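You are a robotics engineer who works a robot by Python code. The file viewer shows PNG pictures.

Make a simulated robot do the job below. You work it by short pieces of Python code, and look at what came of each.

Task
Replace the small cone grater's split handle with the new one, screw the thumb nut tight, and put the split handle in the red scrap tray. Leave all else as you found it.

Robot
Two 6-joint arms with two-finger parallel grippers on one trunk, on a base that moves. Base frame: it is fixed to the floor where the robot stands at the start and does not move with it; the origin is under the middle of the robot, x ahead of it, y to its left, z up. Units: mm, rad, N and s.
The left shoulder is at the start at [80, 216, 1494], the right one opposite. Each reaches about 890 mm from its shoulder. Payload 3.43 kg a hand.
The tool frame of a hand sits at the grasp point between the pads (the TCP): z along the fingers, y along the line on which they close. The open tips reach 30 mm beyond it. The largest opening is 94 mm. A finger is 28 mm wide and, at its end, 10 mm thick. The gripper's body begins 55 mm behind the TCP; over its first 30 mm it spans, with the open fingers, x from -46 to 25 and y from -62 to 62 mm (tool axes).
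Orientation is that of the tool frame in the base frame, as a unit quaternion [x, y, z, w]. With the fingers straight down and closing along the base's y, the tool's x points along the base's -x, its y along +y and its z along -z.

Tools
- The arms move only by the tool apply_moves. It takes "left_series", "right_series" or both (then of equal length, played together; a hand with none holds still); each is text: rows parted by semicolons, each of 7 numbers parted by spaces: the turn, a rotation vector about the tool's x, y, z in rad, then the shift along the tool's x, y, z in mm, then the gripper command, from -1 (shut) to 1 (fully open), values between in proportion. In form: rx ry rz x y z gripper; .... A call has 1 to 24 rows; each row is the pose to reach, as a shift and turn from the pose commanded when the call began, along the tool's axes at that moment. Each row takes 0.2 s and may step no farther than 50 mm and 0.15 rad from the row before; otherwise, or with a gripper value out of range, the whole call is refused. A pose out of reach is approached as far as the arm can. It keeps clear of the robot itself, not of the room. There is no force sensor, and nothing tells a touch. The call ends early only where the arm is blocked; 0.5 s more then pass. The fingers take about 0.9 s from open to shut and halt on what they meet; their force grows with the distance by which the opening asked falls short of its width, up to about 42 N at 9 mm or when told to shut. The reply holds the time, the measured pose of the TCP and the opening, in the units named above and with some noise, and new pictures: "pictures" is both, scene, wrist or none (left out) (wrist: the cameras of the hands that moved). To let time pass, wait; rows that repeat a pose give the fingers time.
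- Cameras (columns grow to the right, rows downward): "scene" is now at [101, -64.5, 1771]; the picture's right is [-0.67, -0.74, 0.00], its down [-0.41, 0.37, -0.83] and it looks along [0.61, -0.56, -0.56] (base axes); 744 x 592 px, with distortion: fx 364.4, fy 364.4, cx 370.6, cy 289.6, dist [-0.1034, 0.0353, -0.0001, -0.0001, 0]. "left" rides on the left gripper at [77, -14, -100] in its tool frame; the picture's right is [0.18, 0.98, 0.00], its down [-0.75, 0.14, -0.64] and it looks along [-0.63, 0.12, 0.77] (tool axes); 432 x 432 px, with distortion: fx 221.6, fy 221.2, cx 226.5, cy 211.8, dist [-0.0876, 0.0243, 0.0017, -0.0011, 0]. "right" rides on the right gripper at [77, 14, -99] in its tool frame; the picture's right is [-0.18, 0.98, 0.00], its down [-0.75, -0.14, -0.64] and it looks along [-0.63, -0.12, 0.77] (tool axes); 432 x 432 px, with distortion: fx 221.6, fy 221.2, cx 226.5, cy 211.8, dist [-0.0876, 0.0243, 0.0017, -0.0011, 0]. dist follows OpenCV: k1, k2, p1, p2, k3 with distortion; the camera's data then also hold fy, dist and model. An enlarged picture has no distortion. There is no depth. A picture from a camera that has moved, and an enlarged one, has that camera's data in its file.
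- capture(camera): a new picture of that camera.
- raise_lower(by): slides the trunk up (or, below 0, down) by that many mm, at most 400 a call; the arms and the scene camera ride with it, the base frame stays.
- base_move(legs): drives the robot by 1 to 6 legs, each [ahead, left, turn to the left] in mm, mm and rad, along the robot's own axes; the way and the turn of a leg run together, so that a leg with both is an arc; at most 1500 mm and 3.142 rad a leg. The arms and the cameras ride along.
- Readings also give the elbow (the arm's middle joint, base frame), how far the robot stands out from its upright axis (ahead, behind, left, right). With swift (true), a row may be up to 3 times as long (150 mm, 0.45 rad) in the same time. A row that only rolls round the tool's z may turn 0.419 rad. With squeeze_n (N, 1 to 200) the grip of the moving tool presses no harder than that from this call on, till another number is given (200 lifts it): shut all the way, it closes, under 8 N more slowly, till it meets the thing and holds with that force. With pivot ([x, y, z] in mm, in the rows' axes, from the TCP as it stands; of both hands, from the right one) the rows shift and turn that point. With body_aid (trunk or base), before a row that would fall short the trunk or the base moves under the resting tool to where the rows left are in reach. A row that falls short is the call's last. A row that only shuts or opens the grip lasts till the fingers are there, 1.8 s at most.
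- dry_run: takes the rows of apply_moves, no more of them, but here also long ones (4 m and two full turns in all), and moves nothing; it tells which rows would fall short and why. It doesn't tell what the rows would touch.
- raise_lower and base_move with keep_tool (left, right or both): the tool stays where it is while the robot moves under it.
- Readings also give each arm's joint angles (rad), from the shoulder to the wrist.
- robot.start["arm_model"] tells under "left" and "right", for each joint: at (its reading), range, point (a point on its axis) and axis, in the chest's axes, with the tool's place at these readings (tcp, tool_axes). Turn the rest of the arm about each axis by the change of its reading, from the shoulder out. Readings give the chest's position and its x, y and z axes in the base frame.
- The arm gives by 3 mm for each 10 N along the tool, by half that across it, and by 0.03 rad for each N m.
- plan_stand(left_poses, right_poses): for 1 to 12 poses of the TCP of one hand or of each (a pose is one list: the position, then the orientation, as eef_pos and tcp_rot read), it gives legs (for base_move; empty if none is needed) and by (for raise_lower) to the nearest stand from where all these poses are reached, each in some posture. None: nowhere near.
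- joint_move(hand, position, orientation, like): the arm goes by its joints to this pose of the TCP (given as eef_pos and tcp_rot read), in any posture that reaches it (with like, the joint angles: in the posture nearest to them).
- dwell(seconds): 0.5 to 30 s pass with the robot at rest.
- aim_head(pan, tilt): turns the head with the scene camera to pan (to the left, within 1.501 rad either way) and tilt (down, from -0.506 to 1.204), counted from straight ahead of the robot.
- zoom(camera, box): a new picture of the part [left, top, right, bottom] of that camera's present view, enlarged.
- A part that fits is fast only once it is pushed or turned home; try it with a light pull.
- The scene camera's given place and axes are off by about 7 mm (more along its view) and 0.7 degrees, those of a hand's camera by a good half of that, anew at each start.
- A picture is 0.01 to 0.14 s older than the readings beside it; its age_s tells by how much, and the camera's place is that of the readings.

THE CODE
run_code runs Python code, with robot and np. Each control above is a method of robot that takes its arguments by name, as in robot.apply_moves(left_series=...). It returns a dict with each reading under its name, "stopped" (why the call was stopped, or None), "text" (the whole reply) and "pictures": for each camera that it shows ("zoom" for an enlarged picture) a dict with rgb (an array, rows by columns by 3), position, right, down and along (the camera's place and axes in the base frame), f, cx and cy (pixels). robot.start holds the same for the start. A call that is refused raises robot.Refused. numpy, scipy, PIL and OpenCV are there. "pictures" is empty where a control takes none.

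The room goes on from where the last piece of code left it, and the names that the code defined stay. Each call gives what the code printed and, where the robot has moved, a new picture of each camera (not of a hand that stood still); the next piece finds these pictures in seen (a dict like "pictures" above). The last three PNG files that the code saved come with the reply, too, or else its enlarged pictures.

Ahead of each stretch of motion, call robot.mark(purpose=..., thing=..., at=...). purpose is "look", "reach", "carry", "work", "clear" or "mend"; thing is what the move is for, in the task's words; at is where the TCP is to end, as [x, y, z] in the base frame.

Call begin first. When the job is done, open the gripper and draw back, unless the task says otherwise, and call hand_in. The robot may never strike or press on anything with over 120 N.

Request:
begin()

```text
The code runs in /workdir/runs/start0.
t: 0.0
left_eef_pos: [507.9, -36.9, 1072.5]
left_tcp_rot: [0.0, 1.0, 0.001, 0.0]
left_gripper_width: 94.2
left_joint angles: [-0.534, 0.45, 0.0, 1.536, 0.0, -1.986, 0.534]
left_elbow: [243.6, 122.4, 1184.6]
right_eef_pos: [355.3, -396.0, 999.0]
right_tcp_rot: [0.0, 1.0, 0.0, 0.0]
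right_gripper_width: 94.0
right_joint angles: [0.579, -0.052, 0.0, 1.976, 0.0, -1.923, -0.579]
right_elbow: [93.3, -225.8, 1130.4]
trunk travel left (down, up): [-825.0, 15.0]
robot x, y, heading: [-0.8, 1.1, -0.003]
stands out: [561.0, 389.0, 372.0, 458.0]
chest position: [0.8, -0.4, 1494.2]
chest axes: [[1.0, 0.0, -0.0002], [0.0, 1.0, 0.0001], [0.0002, -0.0001, 1.0]]
head pan, tilt: [-0.738, 0.59]
at 0 s; pictures: scene, right, left
```

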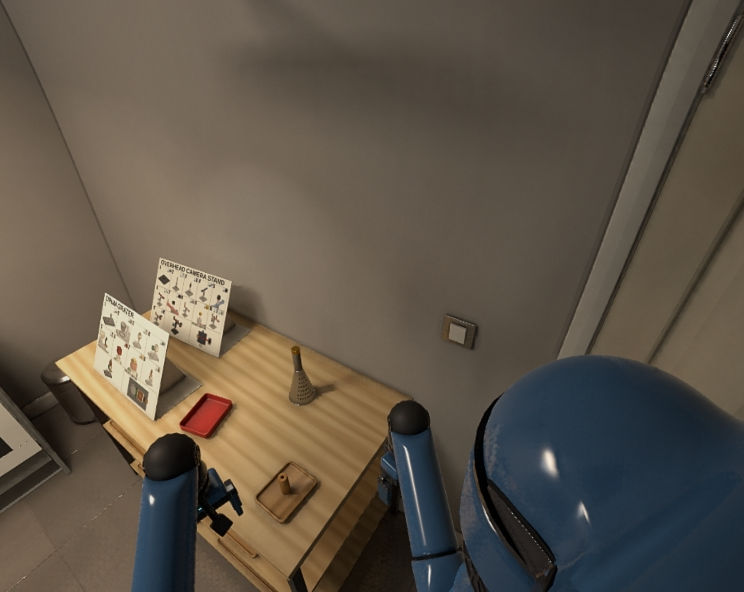

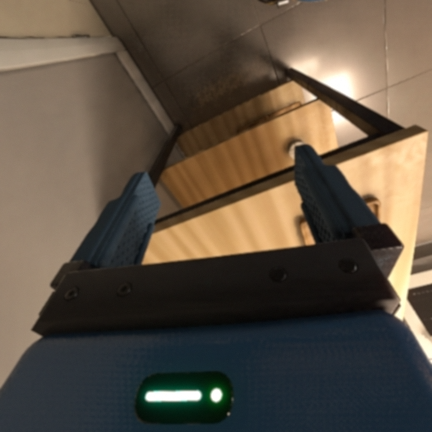

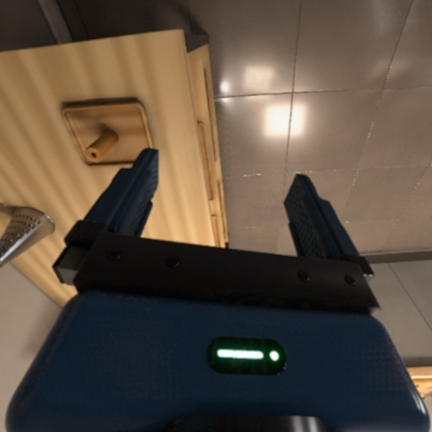

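```python
from PIL import Image
import json
print(robot.start.keys())
print(robot.start['arm_model'])
def save(p,name):
    Image.fromarray(p['rgb']).save(name)
def cam(p): return {k:v for k,v in p.items() if k!='rgb'}
for k,v in robot.start['pictures'].items(): print(k,cam(v))
z1=robot.zoom(camera='scene',box=[255,330,355,420])['pictures']['zoom']; save(z1,'z1.png'); print(cam(z1), z1['rgb'].shape)
z2=robot.zoom(camera='scene',box=[240,445,340,535])['pictures']['zoom']; save(z2,'z2.png')
z3=robot.zoom(camera='scene',box=[60,240,300,450])['pictures']['zoom']; save(z3,'z3.png')
```

```text
dict_keys(['stopped', 'text', 't', 'left_eef_pos', 'left_tcp_rot', 'left_gripper_width', 'left_joint angles', 'left_elbow', 'right_eef_pos', 'right_tcp_rot', 'right_gripper_width', 'right_joint angles', 'right_elbow', 'trunk travel left (down, up)', 'robot x, y, heading', 'stands out', 'chest position', 'chest axes', 'head pan, tilt', 'pictures', 'arm_model'])
{'left': {'at': [-0.5332, 0.44995, 0.0, 1.53676, 0.0, -1.98671, 0.5332], 'range': [[-1.8675, 1.8675], [-1.15192, 2.16421], [0.0, 0.0], [0.03491, 2.56563], [-2.86234, 2.86234], [-2.00713, 2.00713], [-3.00197, 3.00197]], 'point': [[79.7, 215.8, 102.1], [79.7, 215.8, 0.2], [120.5, 191.7, -97.7], [244.2, 118.7, -310.0], [337.2, 63.8, -302.8], [507.3, -36.6, -215.5], [507.3, -36.6, -285.5]], 'axis': [[-0.0002, 0.0001, 1.0], [-0.5083, -0.8612, 0.0], [0.0, 0.0, 0.0], [-0.5083, -0.8612, 0.0], [-0.7877, 0.4649, -0.4042], [-0.5083, -0.8612, -0.0001], [-0.0002, 0.0, 1.0]], 'slides': [False, False, False, False, False, False, False], 'tcp': [507.3, -36.6, -420.5], 'tool_axes': [[-1.0, 0.0, -0.0002], [0.0, 1.0, 0.0], [0.0002, 0.0, -1.0]]}, 'right': {'at': [0.5791, -0.05323, 0.0, 1.97641, 0.0, -1.92318, -0.5791], 'range': [[-1.8675, 1.8675], [-1.15192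, 2.16421], [0.0, 0.0], [0.03491, 2.56563], [-2.86234, 2.86234], [-2.00713, 2.00713], [-3.00197, 3.00197]], 'point': [[79.7, -215.5, 102.1], [79.7, -215.5, 0.2], [74.9, -212.3, -108.3], [94.6, -225.2, -363.6], [185.1, -284.4, -363.3], [354.7, -395.3, -288.7], [354.7, -395.3, -358.7]], 'axis': [[0.0002, -0.0001, -1.0], [-0.5473, -0.8369, 0.0], [0.0, 0.0, 0.0], [-0.5473, -0.8369, 0.0], [0.7854, -0.5137, 0.3453], [-0.5473, -0.8369, 0.0], [0.0001, -0.0001, -1.0]], 'slides': [False, False, False, False, False, False, False], 'tcp': [354.7, -395.3, -493.7], 'tool_axes': [[-1.0, 0.0001, -0.0001], [0.0001, 1.0, -0.0001], [0.0001, -0.0001, -1.0]]}}
scene {'position': array([ 101. ,  -64.5, 1771. ]), 'right': array([-6.733e-01, -7.394e-01,  1.000e-04]), 'down': array([-0.4113,  0.3744, -0.8311]), 'along': array([ 0.6145, -0.5596, -0.5562]), 'f': 364.4, 'cx': 370.6, 'cy': 289.6, 'fy': 364.4, 'dist': array([-1.034e-01,  3.530e-02, -1.000e-04, -1.000e-04,  0.000e+00]), 'model': 'radial', 'age_s': 0.036}
right {'position': array([ 277.4, -381.5, 1098.6]), 'right': array([1.847e-01, 9.828e-01, 5.000e-04]), 'down': array([ 0.7536, -0.1419,  0.6418]), 'along': array([ 0.6308, -0.1182, -0.7669]), 'f': 221.6, 'cx': 226.5, 'cy': 211.8, 'fy': 221.2, 'dist': array([-0.0876,  0.0243,  0.0017, -0.0011,  0.    ]), 'model': 'radial', 'age_s': 0.032}
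left {'position': array([ 431.4,  -51.3, 1173.2]), 'right': array([-0.1844,  0.9829,  0.    ]), 'down': array([0.754 , 0.1414, 0.6415]), 'along': array([ 0.6305,  0.1183, -0.7671]), 'f': 221.6, 'cx': 226.5, 'cy': 211.8, 'fy': 221.2, 'dist': array([-0.0876,  0.0243,  0.0017, -0.0011,  0.    ]), 'model': 'radial', 'age_s': 0.012}
{'position': array([ 101. ,  -64.5, 1771. ]), 'right': array([-6.733e-01, -7.394e-01,  1.000e-04]), 'down': array([-0.4113,  0.3744, -0.8311]), 'along': array([ 0.6145, -0.5596, -0.5562]), 'f': 2312.3, 'cx': 796.6, 'cy': -257.1, 'age_s': 0.036} (590, 744, 3)
at 0 s; pictures: z1.png, z2.png, z3.png
```

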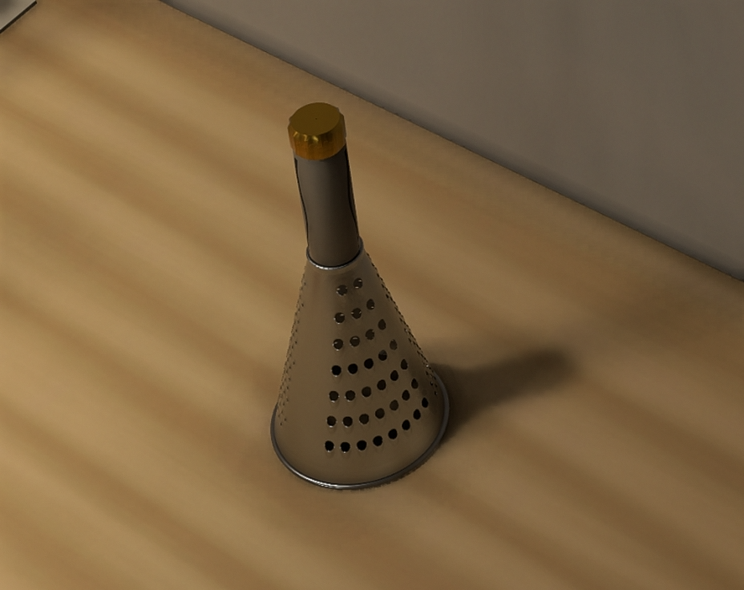

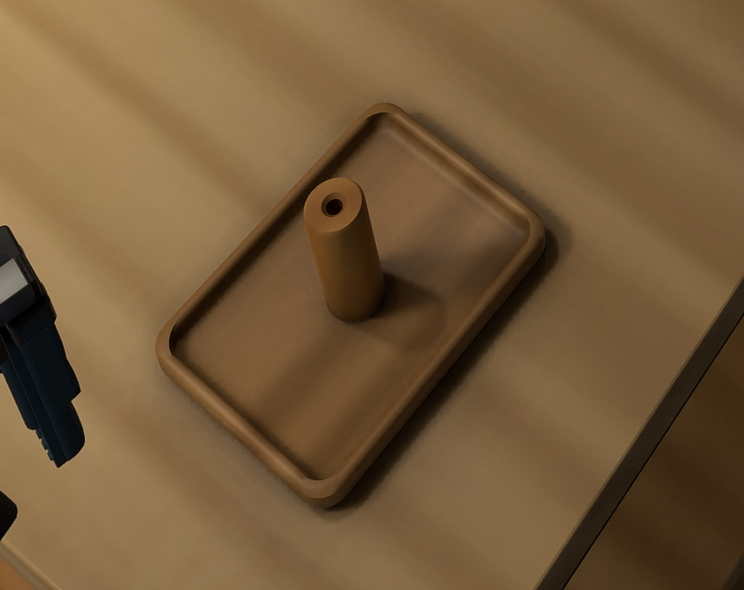

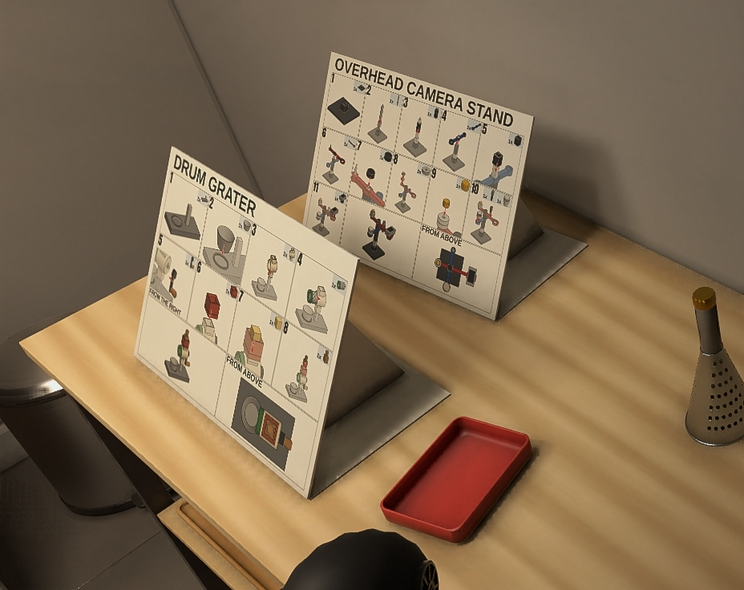

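```python
import cv2
from scipy.spatial.transform import Rotation as R
def ray(p,u,v):
    K=np.array([[p['f'],0,p['cx']],[0,p.get('fy',p['f']),p['cy']],[0,0,1.]])
    if p.get('dist') is not None:
        xy=cv2.undistortPointsIter(np.array([[[u,v]]],float),K,np.array(p['dist'],float),None,None,(cv2.TERM_CRITERIA_COUNT|cv2.TERM_CRITERIA_EPS,100,1e-9))[0,0]
    else:
        xy=np.array([(u-K[0,2])/K[0,0],(v-K[1,2])/K[1,1]])
    d=xy[0]*np.array(p['right'])+xy[1]*np.array(p['down'])+np.array(p['along'])
    return np.array(p['position'],float), d/np.linalg.norm(d)
def proj(p,X):
    X=np.atleast_2d(np.array(X,float))-np.array(p['position'])
    M=np.array([p['right'],p['down'],p['along']],float)
    c=X@np.linalg.inv(M)
    K=np.array([[p['f'],0,p['cx']],[0,p.get('fy',p['f']),p['cy']],[0,0,1.]])
    d=np.array(p['dist'],float) if p.get('dist') is not None else np.zeros(5)
    return cv2.projectPoints(c,np.zeros(3),np.zeros(3),K,d)[0][:,0,:]
def tri(*obs):
    A=np.zeros((3,3));b=np.zeros(3);rs=[]
    for p,u,v in obs:
        o,d=ray(p,u,v);P=np.eye(3)-np.outer(d,d);A+=P;b+=P@o;rs.append((o,P))
    X=np.linalg.solve(A,b)
    return X,[round(float(np.linalg.norm(P@(X-o))),1) for o,P in rs]
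def onz(p,u,v,z):
    o,d=ray(p,u,v);return o+d*(z-o[2])/d[2]
np.set_printoptions(precision=2,suppress=True)
l1=robot.zoom(camera='left',box=[50,85,170,205])['pictures']['zoom']; save(l1,'l1.png'); print(cam(l1),l1['rgb'].shape)
l2=robot.zoom(camera='left',box=[0,180,100,280])['pictures']['zoom']; save(l2,'l2.png'); print(cam(l2))
z4=robot.zoom(camera='scene',box=[272,340,322,385])['pictures']['zoom']; save(z4,'z4.png')
```

```text
{'position': array([ 431.4,  -51.3, 1173.2]), 'right': array([-0.18,  0.98,  0.  ]), 'down': array([0.75, 0.14, 0.64]), 'along': array([ 0.63,  0.12, -0.77]), 'f': 723.8, 'cx': 617.3, 'cy': 450.4, 'age_s': 0.012} (432, 432, 3)
{'position': array([ 431.4,  -51.3, 1173.2]), 'right': array([-0.18,  0.98,  0.  ]), 'down': array([0.75, 0.14, 0.64]), 'along': array([ 0.63,  0.12, -0.77]), 'f': 845.3, 'cx': 927.1, 'cy': 143.0, 'age_s': 0.012}
at 0 s; pictures: l1.png, l2.png, z4.png
```

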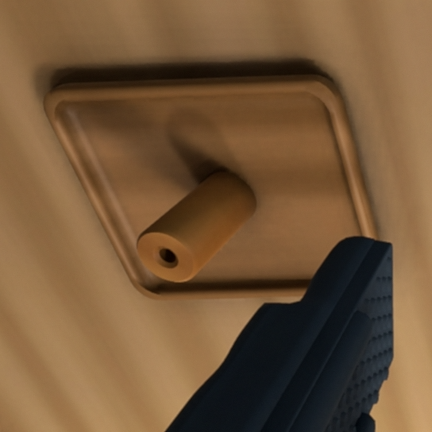

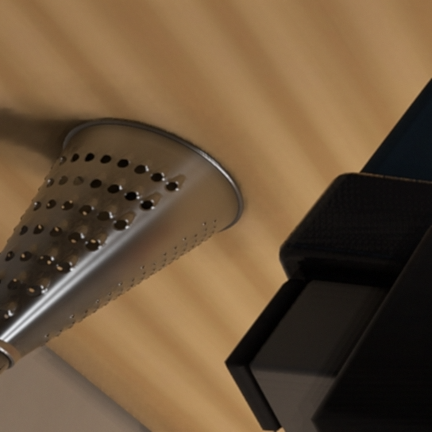

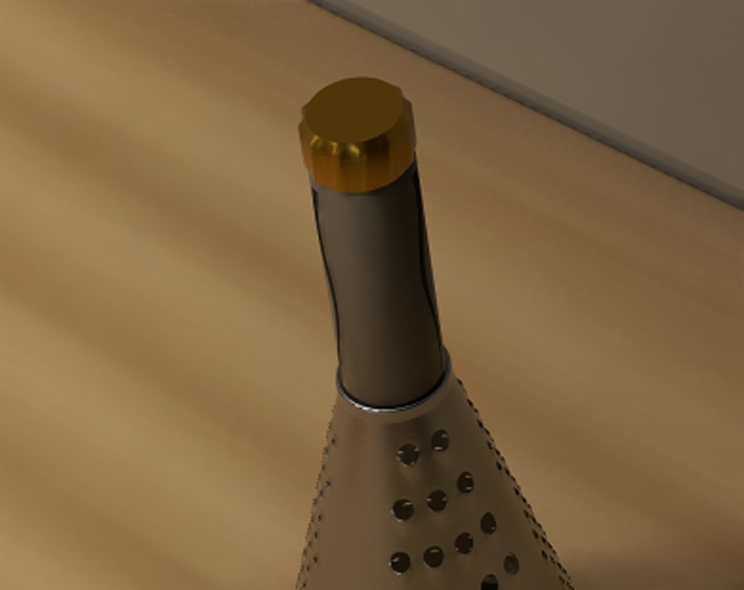

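```python
S0=robot.start['pictures']['scene'];L0=robot.start['pictures']['left'];R0=robot.start['pictures']['right']
top,e=tri((z2,332,206),(l1,167,257));print('new top',top,e)
# tray corners
for a,b in [((386,108),(50,98)),((541,235),(50,98)),((326,502),(327,82)),((386,108),(147,295))]:
    print(tri((z2,*a),(l1,*b)))
# handle base centre
print('base',tri((z2,356,294),(l1,225,199)))
# grater base centre
print('gr',tri((z1,361,424),(l2,150,180)))
print('gr neck',tri((z1,335,251),(l2,-2,360)))
```

```text
new top [ 608.48 -222.75  870.89] [1.7, 1.7]
(array([ 552.09, -230.07,  943.05]), [34.9, 34.9])
(array([ 570.51, -295.7 ,  808.16]), [1.1, 1.1])
(array([ 539.78, -168.45,  809.15]), [1.9, 1.9])
(array([ 673.95, -278.26,  800.31]), [0.0, 0.0])
base (array([ 603.31, -221.14,  810.74]), [0.3, 0.3])
gr (array([ 846.54, -438.17,  806.3 ]), [1.2, 1.2])
gr neck (array([ 864.68, -444.76,  917.04]), [2.3, 2.3])
at 0 s; pictures: none, as the robot has not moved
```

```python
def fitcircle(P):
    P=np.array(P)[:,:2];A=np.c_[2*P,np.ones(len(P))];b=(P**2).sum(1);s=np.linalg.lstsq(A,b,rcond=None)[0]
    r=np.sqrt(s[2]+s[0]**2+s[1]**2);return s[:2],r,np.abs(np.linalg.norm(P-s[:2],axis=1)-r).max()
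for zt in (795,800,805):
    print(zt,'scene',fitcircle([onz(z1,u,v,zt+2) for u,v in [(271,430),(285,465),(310,481),(345,488),(390,480),(425,460),(445,435),(451,405),(440,376)]]))
    print(zt,'left',fitcircle([onz(l2,u,v,zt+2) for u,v in [(63,145),(75,127),(105,119),(150,126),(195,149),(228,178),(243,205),(236,222)]]))
def onaxis(p,u,v,xy):
    o,d=ray(p,u,v);t=np.dot(np.array(xy)-o[:2],d[:2])/np.dot(d[:2],d[:2]);return o+t*d
G=np.array([853,-441.])
print('neck',onaxis(z4,393,374,G),'nut top',onaxis(z4,355,110,G),'nut bottom',onaxis(z4,359,152,G))
def width(p,a,b,X):
    o,d1=ray(p,*a);o,d2=ray(p,*b);return np.linalg.norm(X-o)*np.arccos(d1@d2)
print('nut d',width(z4,(299,132),(414,120),np.r_[G,1000]),'handle',width(z4,(323,256),(429,243),np.r_[G,960]),'neck',width(z4,(336,378),(452,368),np.r_[G,930]))
print('new d',width(z2,(305,211),(361,198),top), 'hole',width(z2,(321,208),(343,204),top),width(z2,(326,208),(340,205),top))
print('red',[onz(z3,u,v,820) for u,v in [(463,415),(532,436),(460,533),(378,511)]])
print('wood',[onz(z2,u,v,810) for u,v in [(386,100),(549,235),(326,510),(153,352)]])
print('table',[onz(S0,u,v,800) for u,v in [(55,362),(411,400),(299,568),(240,313)]])
print('card',[onz(z3,u,v,800) for u,v in [(135,358),(310,498),(451,395),(497,320),(588,244)]],onaxis(z3,358,260,onz(z3,310,498,800)[:2]))
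```

```text
795 scene (array([ 859.62, -444.85]), np.float64(46.823143593343374), np.float64(0.5564153879630567))
795 left (array([ 855.39, -445.48]), np.float64(46.59055772681572), np.float64(1.1048499724838479))
800 scene (array([ 855.73, -442.9 ]), np.float64(46.58277837981571), np.float64(0.55355904614445))
800 left (array([ 849.76, -440.24]), np.float64(45.971331813370846), np.float64(1.0901656294093272))
805 scene (array([ 851.83, -440.94]), np.float64(46.34241316630611), np.float64(0.5507027043114121))
805 left (array([ 844.12, -435.  ]), np.float64(45.352105899949336), np.float64(1.075481286345628))
neck [ 853.03 -440.94  927.98] nut top [ 852.69 -441.62 1015.27] nut bottom [ 852.95 -441.1  1002.  ]
nut d 26.758425743556295 handle 25.212509640946646 neck 27.91286789945712
new d 23.009419121440462 hole 9.004049428276435 5.741859349787954
red [array([1061.31, -196.52,  820.  ]), array([ 972.44, -246.31,  820.  ]), array([ 900.12, -130.06,  820.  ]), array([990.22, -72.19, 820.  ])]
wood [array([ 671.68, -278.22,  810.  ]), array([ 568.43, -298.27,  810.  ]), array([ 538.58, -168.05,  810.  ]), array([ 641.36, -144.78,  810.  ])]
table [array([1625.11,  206.23,  800.  ]), array([ 595.75, -696.67,  800.  ]), array([ 434.53, -146.07,  800.  ]), array([1425.11, -488.71,  800.  ])]
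card [array([1479.13,   92.86,  800.  ]), array([1080.58,  -19.31,  800.  ]), array([1124.69, -200.5 ,  800.  ]), array([1218.13, -301.38,  800.  ]), array([1285.12, -475.89,  800.  ])] [1067.5  -156.58 1094.4 ]
at 0 s; pictures: none, as the robot has not moved
```

```python
r1=robot.zoom(camera='right',box=[130,0,430,300])['pictures']['zoom']; save(r1,'r1.png')
r2=robot.zoom(camera='right',box=[230,0,330,60])['pictures']['zoom']; save(r2,'r2.png')
z5=robot.zoom(camera='scene',box=[180,370,500,592])['pictures']['zoom']; save(z5,'z5.png')
from scipy.optimize import least_squares
AM=robot.start['arm_model']
def fk(h,q,full=False):
    m=AM[h];Rm=np.eye(3);t=np.zeros(3);pts=[]
    for i in range(7):
        ax=np.array(m['axis'][i]);p=np.array(m['point'][i]);pts.append(Rm@p+t)
        if np.linalg.norm(ax)<.5: continue
        Ri=R.from_rotvec(ax/np.linalg.norm(ax)*(q[i]-m['at'][i])).as_matrix()
        t=t+Rm@(p-Ri@p);Rm=Rm@Ri
    T=Rm@np.array(m['tool_axes']).T;P=Rm@np.array(m['tcp'])+t
    return (P,T,pts) if full else (P,T)
IDX=[0,1,3,4,5,6]
def ik(h,P,T,stand,q0):
    X,Y,hd,zc=stand
    Rz=R.from_euler('z',hd).as_matrix()
    Pc=Rz.T@(np.array(P,float)-[X,Y,zc]);Tc=Rz.T@T
    rg=np.array(AM[h]['range'])[IDX]
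    def f(x):
        q=np.zeros(7);q[IDX]=x;p,t=fk(h,q)
        return np.r_[p-Pc,300*R.from_matrix(t@Tc.T).as_rotvec()]
    s=least_squares(f,np.clip(np.array(q0)[IDX],rg[:,0]+1e-3,rg[:,1]-1e-3),bounds=(rg[:,0],rg[:,1]),max_nfev=60)
    q=np.zeros(7);q[IDX]=s.x
    return q,np.linalg.norm(s.fun)
print(fk('left',np.zeros(7),True))
print(robot.plan_stand(left_poses=[[858,-445,1070,0,1,0,0],[606,-222,860,0,1,0,0]])['text'])
print(robot.plan_stand(right_poses=[[858,-445,1070,0,1,0,0],[606,-222,860,0,1,0,0]])['text'])
```

```text
(array([  79.78,  215.65, -884.85]), array([[-1.,  0.,  0.],
       [ 0.,  1., -0.],
       [-0., -0., -1.]]), [array([ 79.7, 215.8, 102.1]), array([ 79.7 , 215.79,   0.2 ]), array([  79.79,  215.76, -108.57]), array([ 116.78,  215.74, -362.2 ]), array([  79.74,  215.72, -463.9 ]), array([  79.78,  215.69, -679.85]), array([  79.78,  215.67, -749.85])])
legs: [[225.0, -450.0, 0.0], [0.0, 0.0, -0.262]]
by: 0.0
legs: [[150.0, -300.0, 0.0], [0.0, 0.0, 1.047]]
by: 0.0
at 0 s; pictures: scene, r1.png, r2.png, z5.png
```

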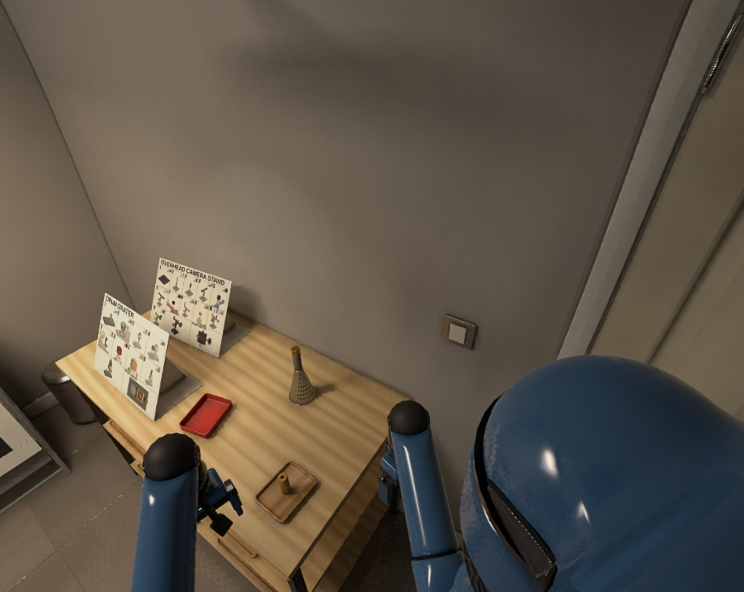

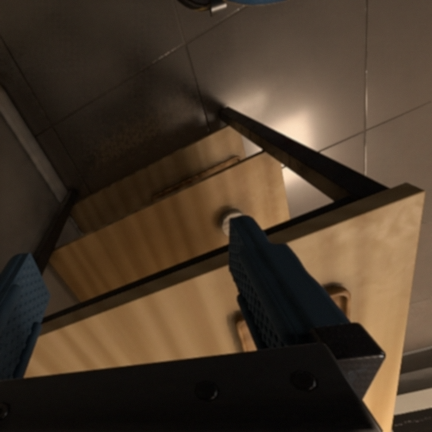

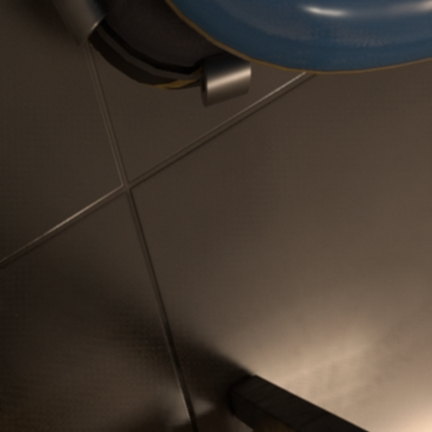

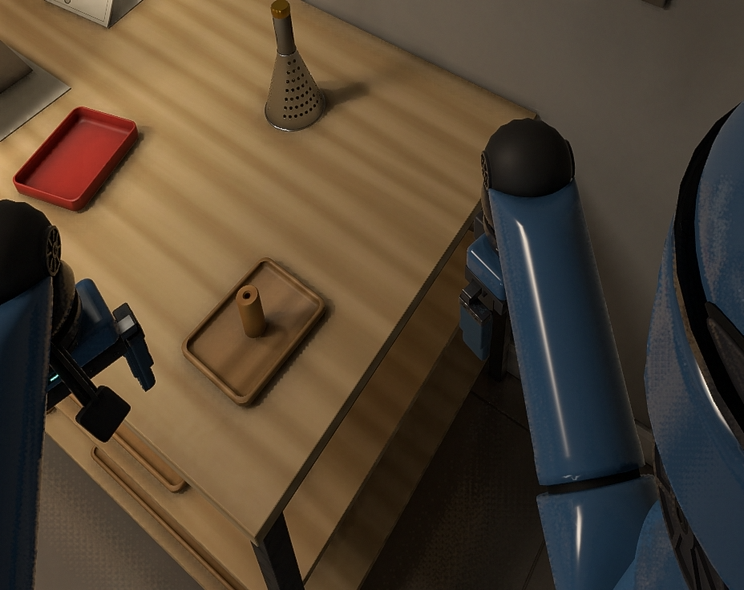

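```python
r3=robot.zoom(camera='right',box=[260,115,340,195])['pictures']['zoom']; save(r3,'r3.png')
l3=robot.zoom(camera='left',box=[160,20,280,260])['pictures']['zoom']; save(l3,'l3.png')
z6=robot.zoom(camera='scene',box=[60,400,260,592])['pictures']['zoom']; save(z6,'z6.png')
for z in (0,100,200,300): print(z,[onz(r2,u,v,z) for u,v in [(228,105),(160,88),(90,40),(320,72),(431,52)]])
print('leg',onz(r2,235,400,0),'backleg',onz(r1,75,195,0))
print('skirting',[onz(r1,u,v,0) for u,v in [(2,92),(35,140),(70,190)]])
print('table edge',[onz(z5,u,v,797) for u,v in [(256,543),(480,205),(535,115),(320,8),(60,410)]])
```

```text
0 [array([ 226.17, -150.98,    0.  ]), array([ 204.22, -209.88,    0.  ]), array([ 163.69, -267.43,    0.  ]), array([220.13, -71.59,   0.  ]), array([225.42,  22.31,   0.  ])]
100 [array([ 230.83, -171.96,  100.  ]), array([ 210.88, -225.5 ,  100.  ]), array([ 174.04, -277.81,  100.  ]), array([225.35, -99.8 , 100.  ]), array([230.15, -14.44, 100.  ])]
200 [array([ 235.49, -192.95,  200.  ]), array([ 217.54, -241.12,  200.  ]), array([ 184.39, -288.2 ,  200.  ]), array([ 230.56, -128.01,  200.  ]), array([234.88, -51.2 , 200.  ])]
300 [array([ 240.16, -213.93,  300.  ]), array([ 224.2 , -256.74,  300.  ]), array([ 194.74, -298.58,  300.  ]), array([ 235.77, -156.22,  300.  ]), array([239.61, -87.96, 300.  ])]
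leg [ 452.15 -145.99    0.  ] backleg [ 606.95 -679.23    0.  ]
skirting [array([ 270.96, -797.95,    0.  ]), array([ 410.26, -751.82,    0.  ]), array([ 586.23, -691.44,    0.  ])]
table edge [array([ 431.77, -116.26,  797.  ]), array([ 546.22, -536.67,  797.  ]), array([ 598.5, -705.9,  797. ]), array([1014.89, -598.57,  797.  ]), array([679.38, -17.68, 797.  ])]
at 0 s; pictures: r3.png, l3.png, z6.png
```

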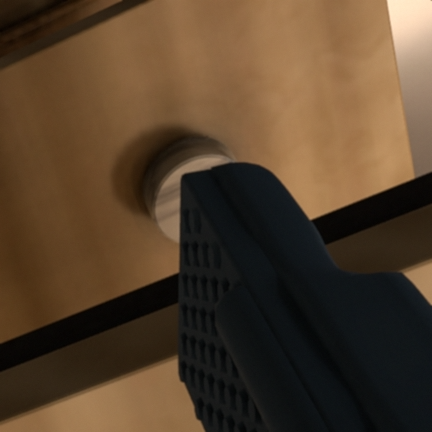

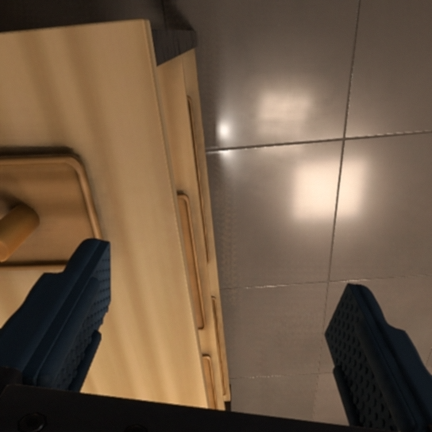

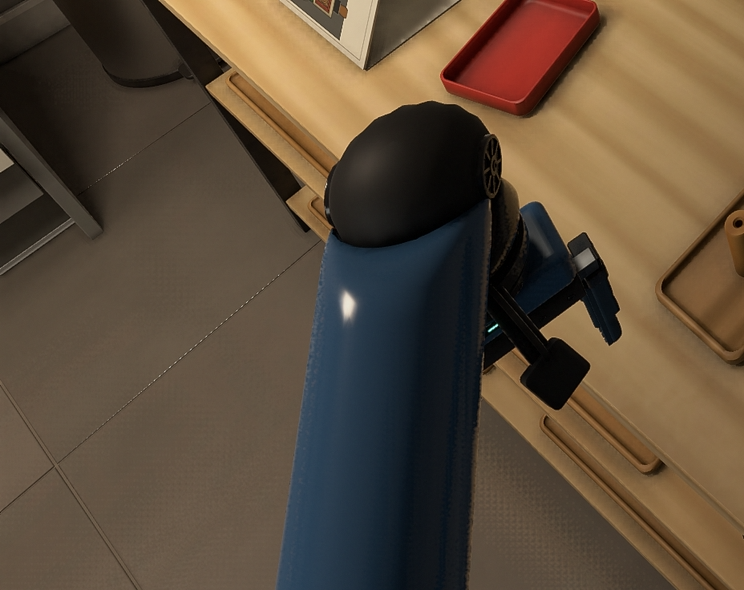

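```python
C0=np.array([432,-116.]);ua=np.array([.961,.276]);ud=np.array([.276,-.961])
def ad(p): p=np.array(p[:2])-C0; return np.array([p@ua,p@ud])
def Tdown(yaw): return R.from_euler('z',yaw).as_matrix()@np.diag([-1,1,-1.])
def Tpitch(yaw,dn,roll=0):
    # fingers point along yaw, dn below the horizontal; camera underneath for roll=0
    return R.from_euler('z',yaw).as_matrix()@R.from_euler('y',-(np.pi/2-dn)).as_matrix()@np.diag([-1,1,-1.])@R.from_euler('z',roll).as_matrix()
def pose(P,T): return list(map(float,P))+list(map(float,R.from_matrix(T).as_quat()))
def showstand(r):
    legs=r['legs']
    if legs is None: return None
    x,y,h=-0.8,1.1,-0.003
    for l in legs:
        x+=l[0]*np.cos(h)-l[1]*np.sin(h);y+=l[0]*np.sin(h)+l[1]*np.cos(h);h+=l[2]
    return legs,r['by'],ad([x,y]),np.degrees(h)-16
G=np.array([858,-445.])
for P in [(1100,-540,1070),(1000,-500,1070),(900,-560,1070),(700,-640,1070),(500,-680,1070),(900,-1500,1000)]:
    for h in ('left','right'):
        r=robot.plan_stand(**{h+'_poses':[pose(P,Tdown(0))]});print(P,h,showstand(r) if r.get('legs') is not None else r['text'])
for yaw in (0,0.25,0.5):
    r=robot.plan_stand(left_poses=[pose([*G,1080],Tdown(0)),pose([*G,985],Tdown(0)),pose([606,-222,855],Tdown(0))],right_poses=[pose([*G,880],Tpitch(yaw,0.45))])
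    print(yaw,showstand(r) if r.get('legs') is not None else r['text'])
```

```text
(1100, -540, 1070) left legs: None
by: None
(1100, -540, 1070) right legs: None
by: None
(1000, -500, 1070) left ([[225.0, -450.0, 0.0], [0.0, 0.0, -1.571]], 0.0, array([-293.06,  262.84]), np.float64(-106.18355695359156))
(1000, -500, 1070) right ([[300.0, -450.0, 0.0], [0.0, 0.0, 0.262]], 0.0, array([-221.05,  283.75]), np.float64(-1.1603931061116786))
(900, -560, 1070) left ([[150.0, -450.0, 0.0], [0.0, 0.0, -1.047]], 0.0, array([-365.07,  241.92]), np.float64(-76.16056848873643))
(900, -560, 1070) right ([[300.0, -450.0, 0.0], [0.0, 0.0, 0.262]], 0.0, array([-221.05,  283.75]), np.float64(-1.1603931061116786))
(700, -640, 1070) left ([[225.0, -450.0, 0.0], [0.0, 0.0, -0.262]], 0.0, array([-293.06,  262.84]), np.float64(-31.183381570966816))
(700, -640, 1070) right ([[150.0, -300.0, 0.0]], 0.0, array([-323.24,   97.9 ]), np.float64(-16.171887338539246))
(500, -680, 1070) left ([[150.0, -375.0, 0.0], [0.0, 0.0, -0.524]], 0.0, array([-344.16,  169.91]), np.float64(-46.19487580339438))
(500, -680, 1070) right ([[0.0, -225.0, 0.0]], 0.0, array([-446.35,  -15.95]), np.float64(-16.171887338539246))
(900, -1500, 1000) left legs: None
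by: None
(900, -1500, 1000) right legs: None
by: None
0 legs: None
by: None
0.25 legs: None
by: None
0.5 legs: None
by: None
at 0 s; pictures: scene
```

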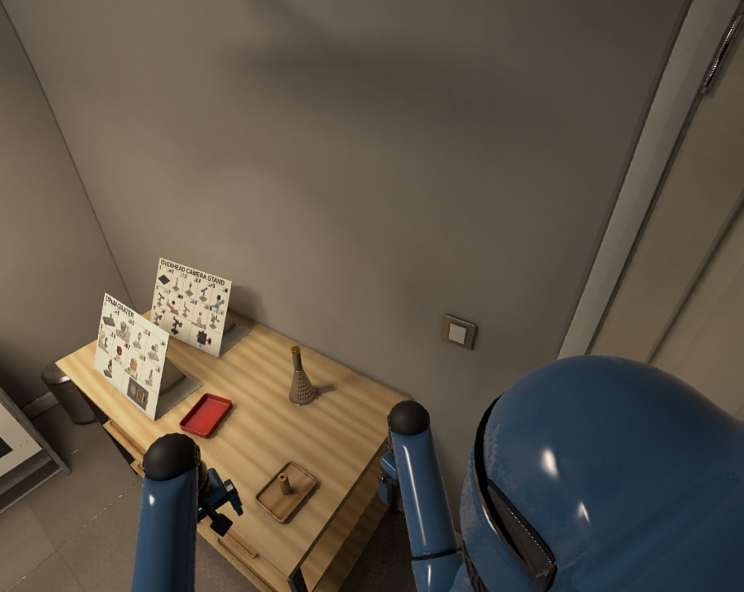

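```python
robot.mark(purpose="look",thing="table side and small cone grater",at=[508,-37,1072])
r=robot.aim_head(pan=0.0,tilt=0.95)
print(r['text']);S1=r['pictures']['scene'];print(cam(S1))
a=robot.zoom(camera='scene',box=[150,350,600,592])['pictures']['zoom']; save(a,'a.png')
```

```text
t: 1.5
left_eef_pos: [507.9, -36.9, 1072.6]
left_tcp_rot: [0.0, 1.0, 0.001, 0.0]
left_gripper_width: 94.2
left_joint angles: [-0.534, 0.45, 0.0, 1.536, 0.0, -1.986, 0.532]
left_elbow: [243.6, 122.4, 1184.6]
right_eef_pos: [355.3, -396.0, 999.0]
right_tcp_rot: [0.0, 1.0, 0.0, 0.0]
right_gripper_width: 94.0
right_joint angles: [0.579, -0.052, 0.0, 1.976, 0.0, -1.923, -0.579]
right_elbow: [93.3, -225.8, 1130.4]
trunk travel left (down, up): [-825.0, 15.0]
robot x, y, heading: [-0.8, 1.1, -0.003]
stands out: [561.0, 389.0, 372.0, 458.0]
chest position: [0.7, -0.4, 1494.2]
chest axes: [[1.0, 0.0, -0.0001], [0.0, 1.0, 0.0001], [0.0001, -0.0001, 1.0]]
head pan, tilt: [0.0, 0.949]
{'position': array([ 107.7,   -0.2, 1739.5]), 'right': array([ 0., -1., -0.]), 'down': array([-0.81, -0.  , -0.58]), 'along': array([ 0.58,  0.  , -0.81]), 'f': 364.4, 'cx': 370.6, 'cy': 289.6, 'fy': 364.4, 'dist': array([-0.1 ,  0.04, -0.  , -0.  ,  0.  ]), 'model': 'radial', 'age_s': 0.033}
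at 1 s; pictures: scene, a.png
```

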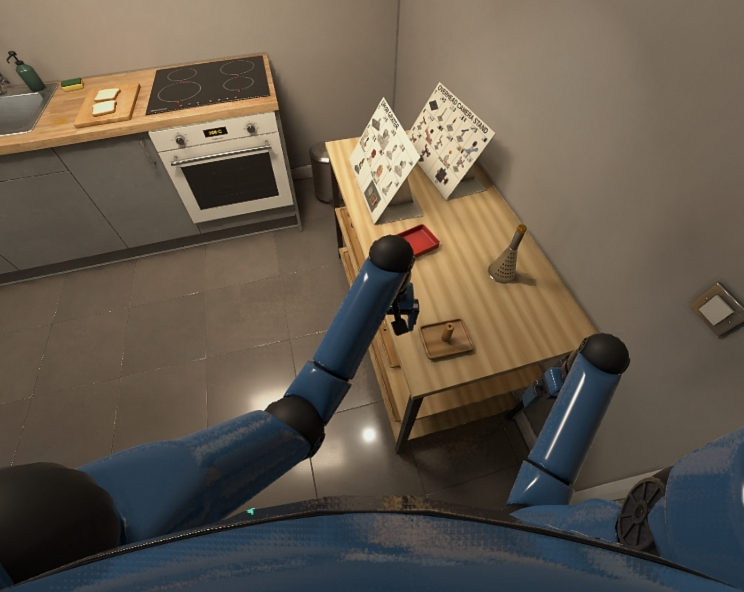

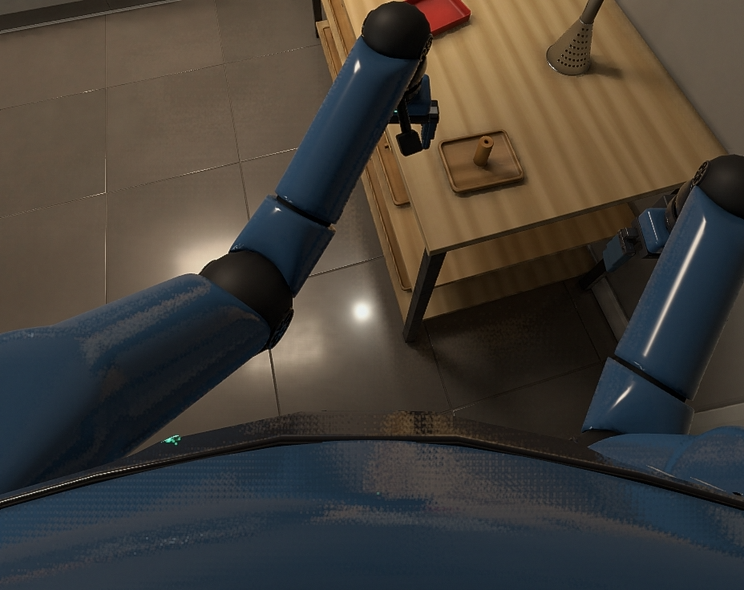

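```python
from scipy.interpolate import CubicSpline, PchipInterpolator
b=robot.zoom(camera='scene',box=[465,210,555,295])['pictures']['zoom']; save(b,'b.png')
CMD={};LAST={}
def sync(r,hands=('left','right')):
    for h in hands:
        g=CMD[h][2] if h in CMD else 1.0
        CMD[h]=[np.array(r[h+'_eef_pos'],float),R.from_quat(r[h+'_tcp_rot']).as_matrix(),g]
sync(r)
def gv(w): return float(np.clip(2*w/94-1,-1,1))
def path(h,wps,n=None,v=42,w=0.135,ease=True):
    """wps: list of (P,T,g); smooth path from the commanded pose; gives list of (P,T,g)"""
    P0,T0,g0=CMD[h];Ps=[P0];rv=[np.zeros(3)];gs=[g0]
    for P,T,g in wps:
        Ps.append(np.array(P,float));gs.append(g)
        x=R.from_matrix(T0.T@T).as_rotvec();a=np.linalg.norm(x)
        if a>1e-6:
            x2=x-2*np.pi*x/a
            if np.linalg.norm(x2-rv[-1])<np.linalg.norm(x-rv[-1]): x=x2
        rv.append(x)
    Ps=np.array(Ps);rv=np.array(rv)
    seg=np.maximum(np.maximum(np.linalg.norm(np.diff(Ps,axis=0),axis=1)/v,np.linalg.norm(np.diff(rv,axis=0),axis=1)/w),0.3)
    s=np.r_[0,np.cumsum(seg)]
    f=PchipInterpolator(s,np.c_[Ps,rv,gs])
    def make(n):
        k=np.arange(n)+0.5
        wt=np.minimum(1,np.minimum(k+0.25,n-k+0.1)/2.2) if ease else np.ones(n)
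        Y=f(np.cumsum(wt)/wt.sum()*s[-1])
        return [(y[:3],T0@R.from_rotvec(y[3:6]).as_matrix(),float(np.clip(y[6],-1,1))) for y in Y],np.vstack([np.r_[P0,0,0,0,g0],Y])
    if n: return make(n)[0]
    n=max(2,int(np.ceil(s[-1])))
    while True:
        out,Y=make(n);d=np.diff(Y,axis=0)
        if np.linalg.norm(d[:,:3],axis=1).max()<=min(49,v*1.15) and np.linalg.norm(d[:,3:6],axis=1).max()<=min(0.148,w*1.1): return out
        n+=1
def series(h,rows):
    P0,T0,g0=CMD[h];out=[];prev=np.zeros(3)
    for P,T,g in rows:
        x=R.from_matrix(T0.T@T).as_rotvec();a=np.linalg.norm(x)
        if a>1e-6:
            c=[x+k*2*np.pi*x/a for k in(-2,-1,0,1)];x=min(c,key=lambda y:np.linalg.norm(y-prev))
        prev=x;t=T0.T@(np.array(P)-P0)
        out.append('%.5f %.5f %.5f %.2f %.2f %.2f %.4f'%(*x,*t,g))
    return '; '.join(out)
def brief(r):
    for h in('left','right'):
        P=np.array(r[h+'_eef_pos']);T=R.from_quat(r[h+'_tcp_rot']).as_matrix()
        print(h,P,'w',r[h+'_gripper_width'],'q',r[h+'_joint angles'],'err',P-CMD[h][0],np.round(R.from_matrix(T@CMD[h][1].T).as_rotvec()*1000))
    print('t',r['t'],'stopped',r['stopped'],'chest',r['chest position'],'robot',r['robot x, y, heading'],'out',r['stands out'])
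def go(left=None,right=None,dry=False,**kw):
    a={}
    if left is not None: a['left_series']=series('left',left)
    if right is not None: a['right_series']=series('right',right)
    if dry:
        r=robot.dry_run(**a);print(r['text']);return r
    r=robot.apply_moves(**a,**kw)
    for h,rows in(('left',left),('right',right)):
        if rows is not None: CMD[h]=[np.array(rows[-1][0]),rows[-1][1],rows[-1][2]]
    LAST['r']=r;brief(r)
    extra=[l for l in r['text'].split('\n') if l.split(':')[0] not in r]
    if extra: print(extra)
    return r
def both(lw,rw,**k):
    n=max(len(path('left',lw,**k)),len(path('right',rw,**k)))
    return path('left',lw,n=n),path('right',rw,n=n)
def stand_from(a,d,dl,zc): 
    p=C0+a*ua+d*ud;return (p[0],p[1],np.radians(16+dl),zc)
qL=robot.start['left_joint angles'];qR=[-0.3,0.3,0,1.2,0,-0.5,0]
for st in [stand_from(-295,205,-22,1450),stand_from(-285,215,-22,1455)]:
    print('stand',np.array(st))
    for P in [(*G,1075),(*G,1029),(*G,980),(606,-222,855),(606,-222,930),(720,-320,1020),(975,-160,860),(760,-290,830)]:
        q,e=ik('left',P,Tdown(-0.4),st,qL);print('L',P,q,round(e,1))
    for dn in(0.45,0.55):
        q,e=ik('right',(*G,875),Tpitch(0.3,dn),st,qR);print('R',dn,q,round(e,1))
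Lw=[((640,120,1112),Tdown(-0.15),1)];Rw=[((425,-140,990),Tpitch(0.33,0.6),1)]
lp,rp=both(Lw,Rw);print(len(lp));_=go(lp,rp,dry=True)
```

```text
stand [ 205.09 -394.43   -0.1  1450.  ]
L (np.float64(858.0), np.float64(-445.0), 1075) [-0.33  0.83  0.    1.01  0.   -1.84  0.04] 0.0
L (np.float64(858.0), np.float64(-445.0), 1029) [-0.33  0.81  0.    0.9   0.   -1.71  0.04] 0.0
L (np.float64(858.0), np.float64(-445.0), 980) [-0.33  0.83  0.    0.71  0.   -1.54  0.04] 0.0
L (606, -222, 855) [-0.01 -0.15  0.    1.75 -0.   -1.6  -0.29] 0.0
L (606, -222, 930) [-0.01 -0.14  0.    1.98 -0.   -1.84 -0.29] 0.0
L (720, -320, 1020) [-0.2   0.27  0.    1.76  0.   -2.01 -0.09] 10.4
L (975, -160, 860) [ 0.15  0.93  0.    0.22 -0.   -1.03 -0.44] 76.3
L (760, -290, 830) [-0.12  0.34  0.    1.07 -0.   -1.41 -0.18] 0.0
R 0.45 [-0.38  0.35  0.    0.82  0.45 -0.06 -0.46] 0.0
R 0.55 [-0.38  0.35  0.    0.89  0.11 -0.21 -0.12] 0.0
stand [ 217.46 -401.27   -0.1  1455.  ]
L (np.float64(858.0), np.float64(-445.0), 1075) [-0.33  0.77  0.    1.1   0.   -1.87  0.03] 0.0
L (np.float64(858.0), np.float64(-445.0), 1029) [-0.33  0.75  0.    0.99  0.   -1.74  0.03] 0.0
L (np.float64(858.0), np.float64(-445.0), 980) [-0.33  0.76  0.    0.83  0.   -1.59  0.03] 0.0
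L (606, -222, 855) [ 0.01 -0.18  0.    1.77 -0.   -1.59 -0.31] 0.0
L (606, -222, 930) [ 0.01 -0.18  0.    2.   -0.   -1.82 -0.31] 0.0
L (720, -320, 1020) [-0.2   0.22  0.    1.81  0.   -2.01 -0.1 ] 10.4
L (975, -160, 860) [ 0.16  0.92  0.    0.22 -0.   -1.02 -0.45] 69.5
L (760, -290, 830) [-0.11  0.3   0.    1.12 -0.   -1.42 -0.19] 0.0
R 0.45 [-0.4   0.32  0.    0.85  0.07 -0.05 -0.07] 0.0
R 0.55 [-0.4   0.32  0.    0.91  0.01 -0.21 -0.02] 0.0
9
every row is in reach
at 1 s; pictures: scene, b.png
```

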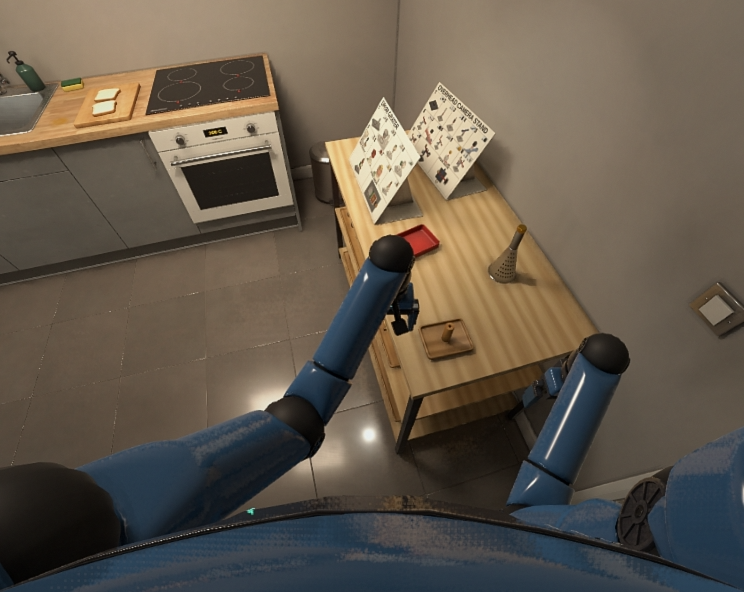

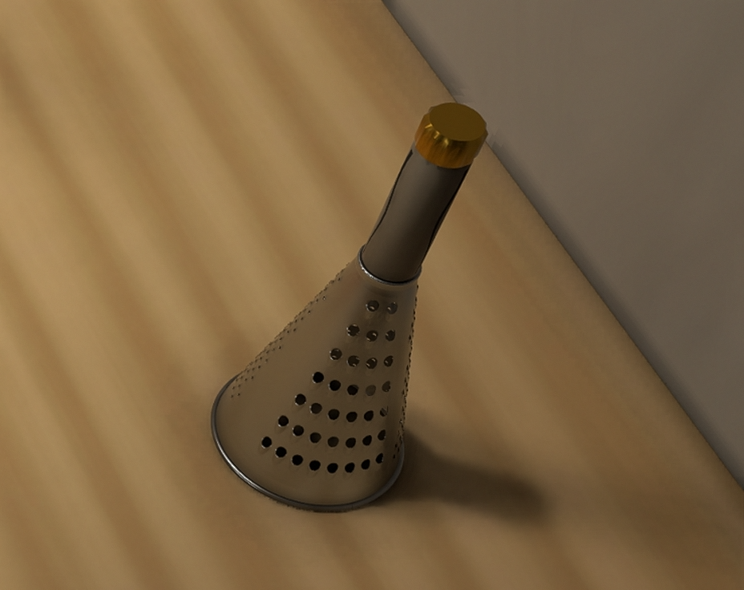

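```python
print('grater base from S1',fitcircle([onz(b,u,v,798) for u,v in [(211,420),(222,457),(255,487),(300,506),(340,510),(380,497),(403,465),(218,392),(232,376)]]))
Rw=[((425,-135,990),Tpitch(0.22,0.62),1)]
lp,rp=both(Lw,Rw)
robot.mark(purpose="reach",thing="small cone grater",at=[425,-135,990])
r=go(lp,rp)
```

```text
grater base from S1 (array([ 852.25, -437.51]), np.float64(46.710844968263764), np.float64(0.43927202114797836))
left [ 639.2  120.7 1111.1] w 94.2 q [-0.166, 0.682, 0.0, 1.26, 0.003, -1.939, 0.017] err [-0.8  0.7 -0.9] [-2. -2. -0.]
right [ 424.3 -135.4  990.5] w 94.0 q [-0.239, -0.466, 0.0, 2.014, -0.028, -0.599, 0.035] err [-0.7 -0.4  0.5] [ 0.  0. -1.]
t 3.7 stopped None chest [0.9, -0.2, 1494.2] robot [-0.8, 1.1, -0.003] out [687.0, 389.0, 372.0, 343.0]
at 4 s; pictures: scene, right, left
```

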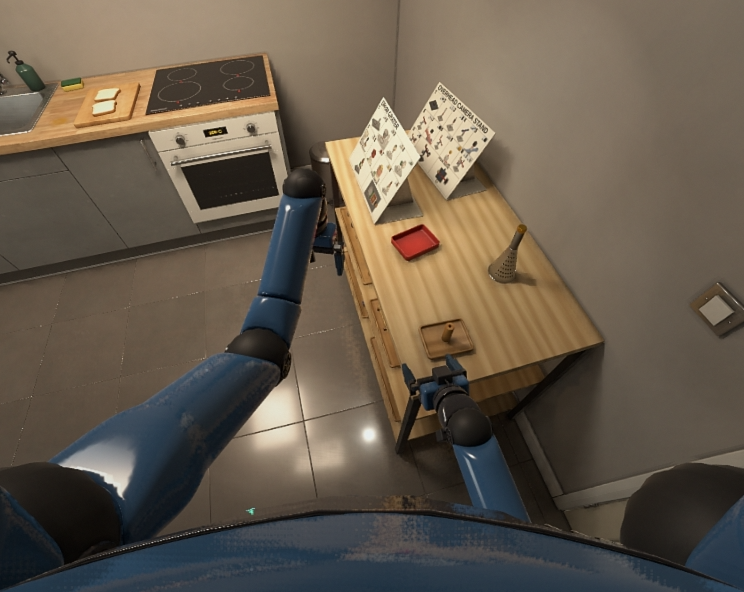

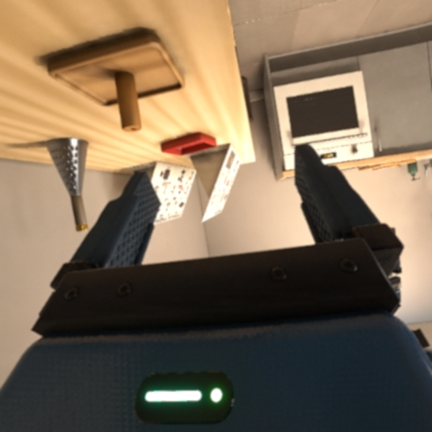

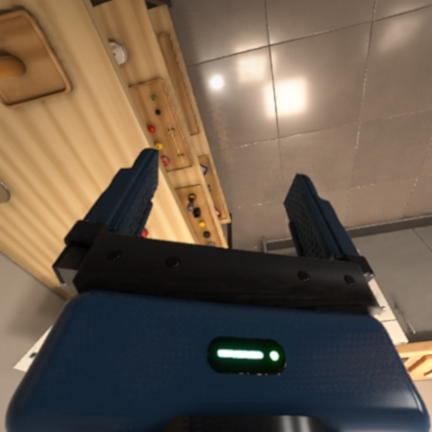

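```python
ra=robot.zoom(camera='right',box=[20,130,130,240])['pictures']['zoom']; save(ra,'ra.png')
rb=robot.zoom(camera='right',box=[85,55,165,135])['pictures']['zoom']; save(rb,'rb.png')
la=robot.zoom(camera='left',box=[60,30,280,250])['pictures']['zoom']; save(la,'la.png')
S2=seen['scene'];R2=seen['right'];L2=seen['left']
```

```text
at 4 s; pictures: ra.png, rb.png, la.png
```

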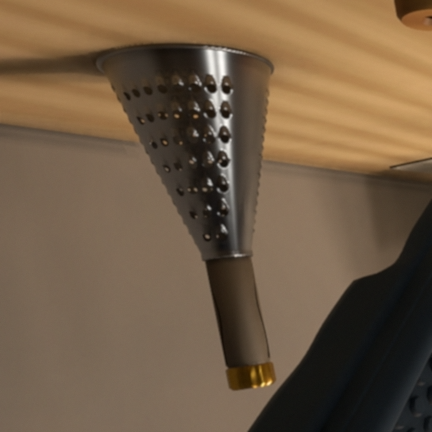

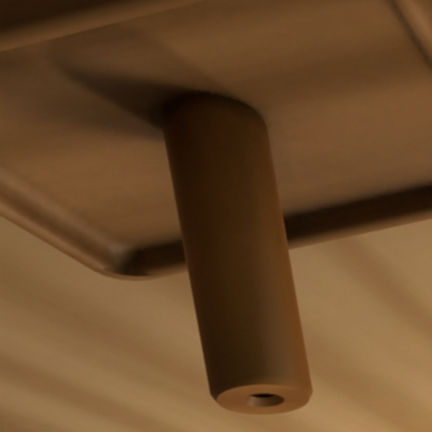

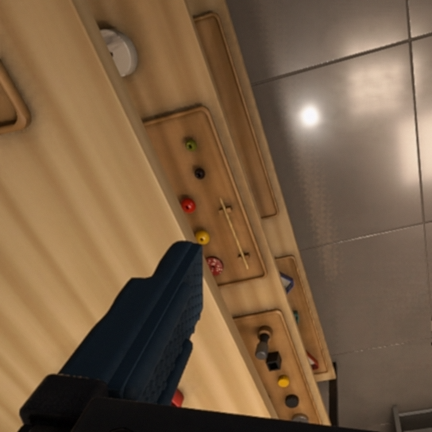

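```python
print('nut top',tri((z4,355,110),(ra,252,385)),tri((b,456,121),(ra,252,385)))
print('neck',tri((z4,393,374),(ra,228,258)),tri((b,392,262),(ra,228,258)))
print('new top',tri((z2,332,206),(rb,265,400)),tri((l1,167,257),(rb,265,400)))
Gx=(853,-442)
for n,(u,v) in dict(top=(252,386),nutb=(249,366),neck=(228,258),base=(184,68)).items(): print(n,onaxis(ra,u,v,Gx))
for zt in(795,800):print(zt,fitcircle([onz(ra,u,v,zt+2) for u,v in [(97,63),(110,52),(150,46),(200,46),(250,54),(272,66)]]))
print('new base',onaxis(rb,215,115,(606,-222)),onaxis(rb,265,400,(606,-222)),width(rb,(180,225),(284,210),np.array([606,-222,835])))
print('nut',width(ra,(226,380),(276,373),np.r_[Gx,1005]),'old',width(ra,(215,315),(262,310),np.r_[Gx,960]))
print('table side',[ad(onz(S2,u,v,797)) for u,v in [(412,398),(605,343),(327,141)]])
print('wall foot',[ad(onz(S2,u,v,0)) for u,v in [(514,419),(540,475),(553,500)]])
print('legs',[ad(onz(S2,u,v,0)) for u,v in [(399,453),(508,419)]])
```

```text
nut top (array([ 856.09, -446.52, 1010.39]), [2.9, 2.9]) (array([ 848.79, -440.49, 1009.73]), [4.7, 4.7])
neck (array([ 854.97, -445.14,  924.16]), [2.9, 2.9]) (array([ 847.43, -440.1 ,  924.76]), [3.8, 3.8])
new top (array([ 608.48, -224.28,  873.57]), [1.9, 1.9]) (array([ 605.52, -223.48,  873.52]), [2.3, 2.3])
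top [ 850.4  -446.81 1010.76]
nutb [ 850.65 -446.35  997.23]
neck [ 850.76 -446.15  924.37]
base [ 849.14 -449.07  799.42]
795 (array([ 857.34, -450.39]), np.float64(46.835140198743474), np.float64(0.7565062019535276))
800 (array([ 842.41, -442.33]), np.float64(45.58620312677904), np.float64(0.7363327032344316))
new base [ 605.16 -225.35  798.85] [ 605.13 -225.44  874.68] 26.745273872878798
nut 27.98099587299419 old 25.987828870185936
table side [array([-1.15, -7.37]), array([-13.95, 603.8 ]), array([1230.3 ,   23.05])]
wall foot [array([ -5.78, 591.25]), array([-266.89,  586.35]), array([-374.22,  590.38])]
legs [array([ 8.06, 14.82]), array([  3.  , 563.25])]
at 4 s; pictures: none, as the robot has not moved
```

```python
robot.mark(purpose="reach",thing="small cone grater",at=[637,-547,945])
r=robot.base_move(legs=[[213,-411,0]])
sync(r);brief(r);S3=r['pictures']['scene']
if not r['stopped']:
    r=robot.raise_lower(by=-45);sync(r);brief(r)
```

```text
left [ 850.4 -297.4 1111.8] w 94.2 q [-0.166, 0.682, 0.0, 1.262, 0.003, -1.941, 0.017] err [0. 0. 0.] [0. 0. 0.]
right [ 633.8 -553.4  989.6] w 94.0 q [-0.243, -0.466, 0.0, 2.014, -0.03, -0.599, 0.037] err [0. 0. 0.] [0. 0. 0.]
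t 7.1 stopped None chest [212.0, -418.4, 1494.6] robot [208.3, -420.9, -0.001] out [688.0, 371.0, 348.0, 346.0]
left [ 850.4 -297.4 1067.7] w 94.2 q [-0.166, 0.684, 0.0, 1.262, 0.003, -1.941, 0.017] err [0. 0. 0.] [0. 0. 0.]
right [ 634.8 -553.   945.4] w 94.0 q [-0.244, -0.466, 0.0, 2.014, -0.033, -0.6, 0.04] err [0. 0. 0.] [0. 0. 0.]
t 8.2 stopped None chest [209.5, -418.7, 1448.4] robot [208.2, -420.7, -0.001] out [687.0, 371.0, 348.0, 345.0]
at 8 s; pictures: scene, right, left
```

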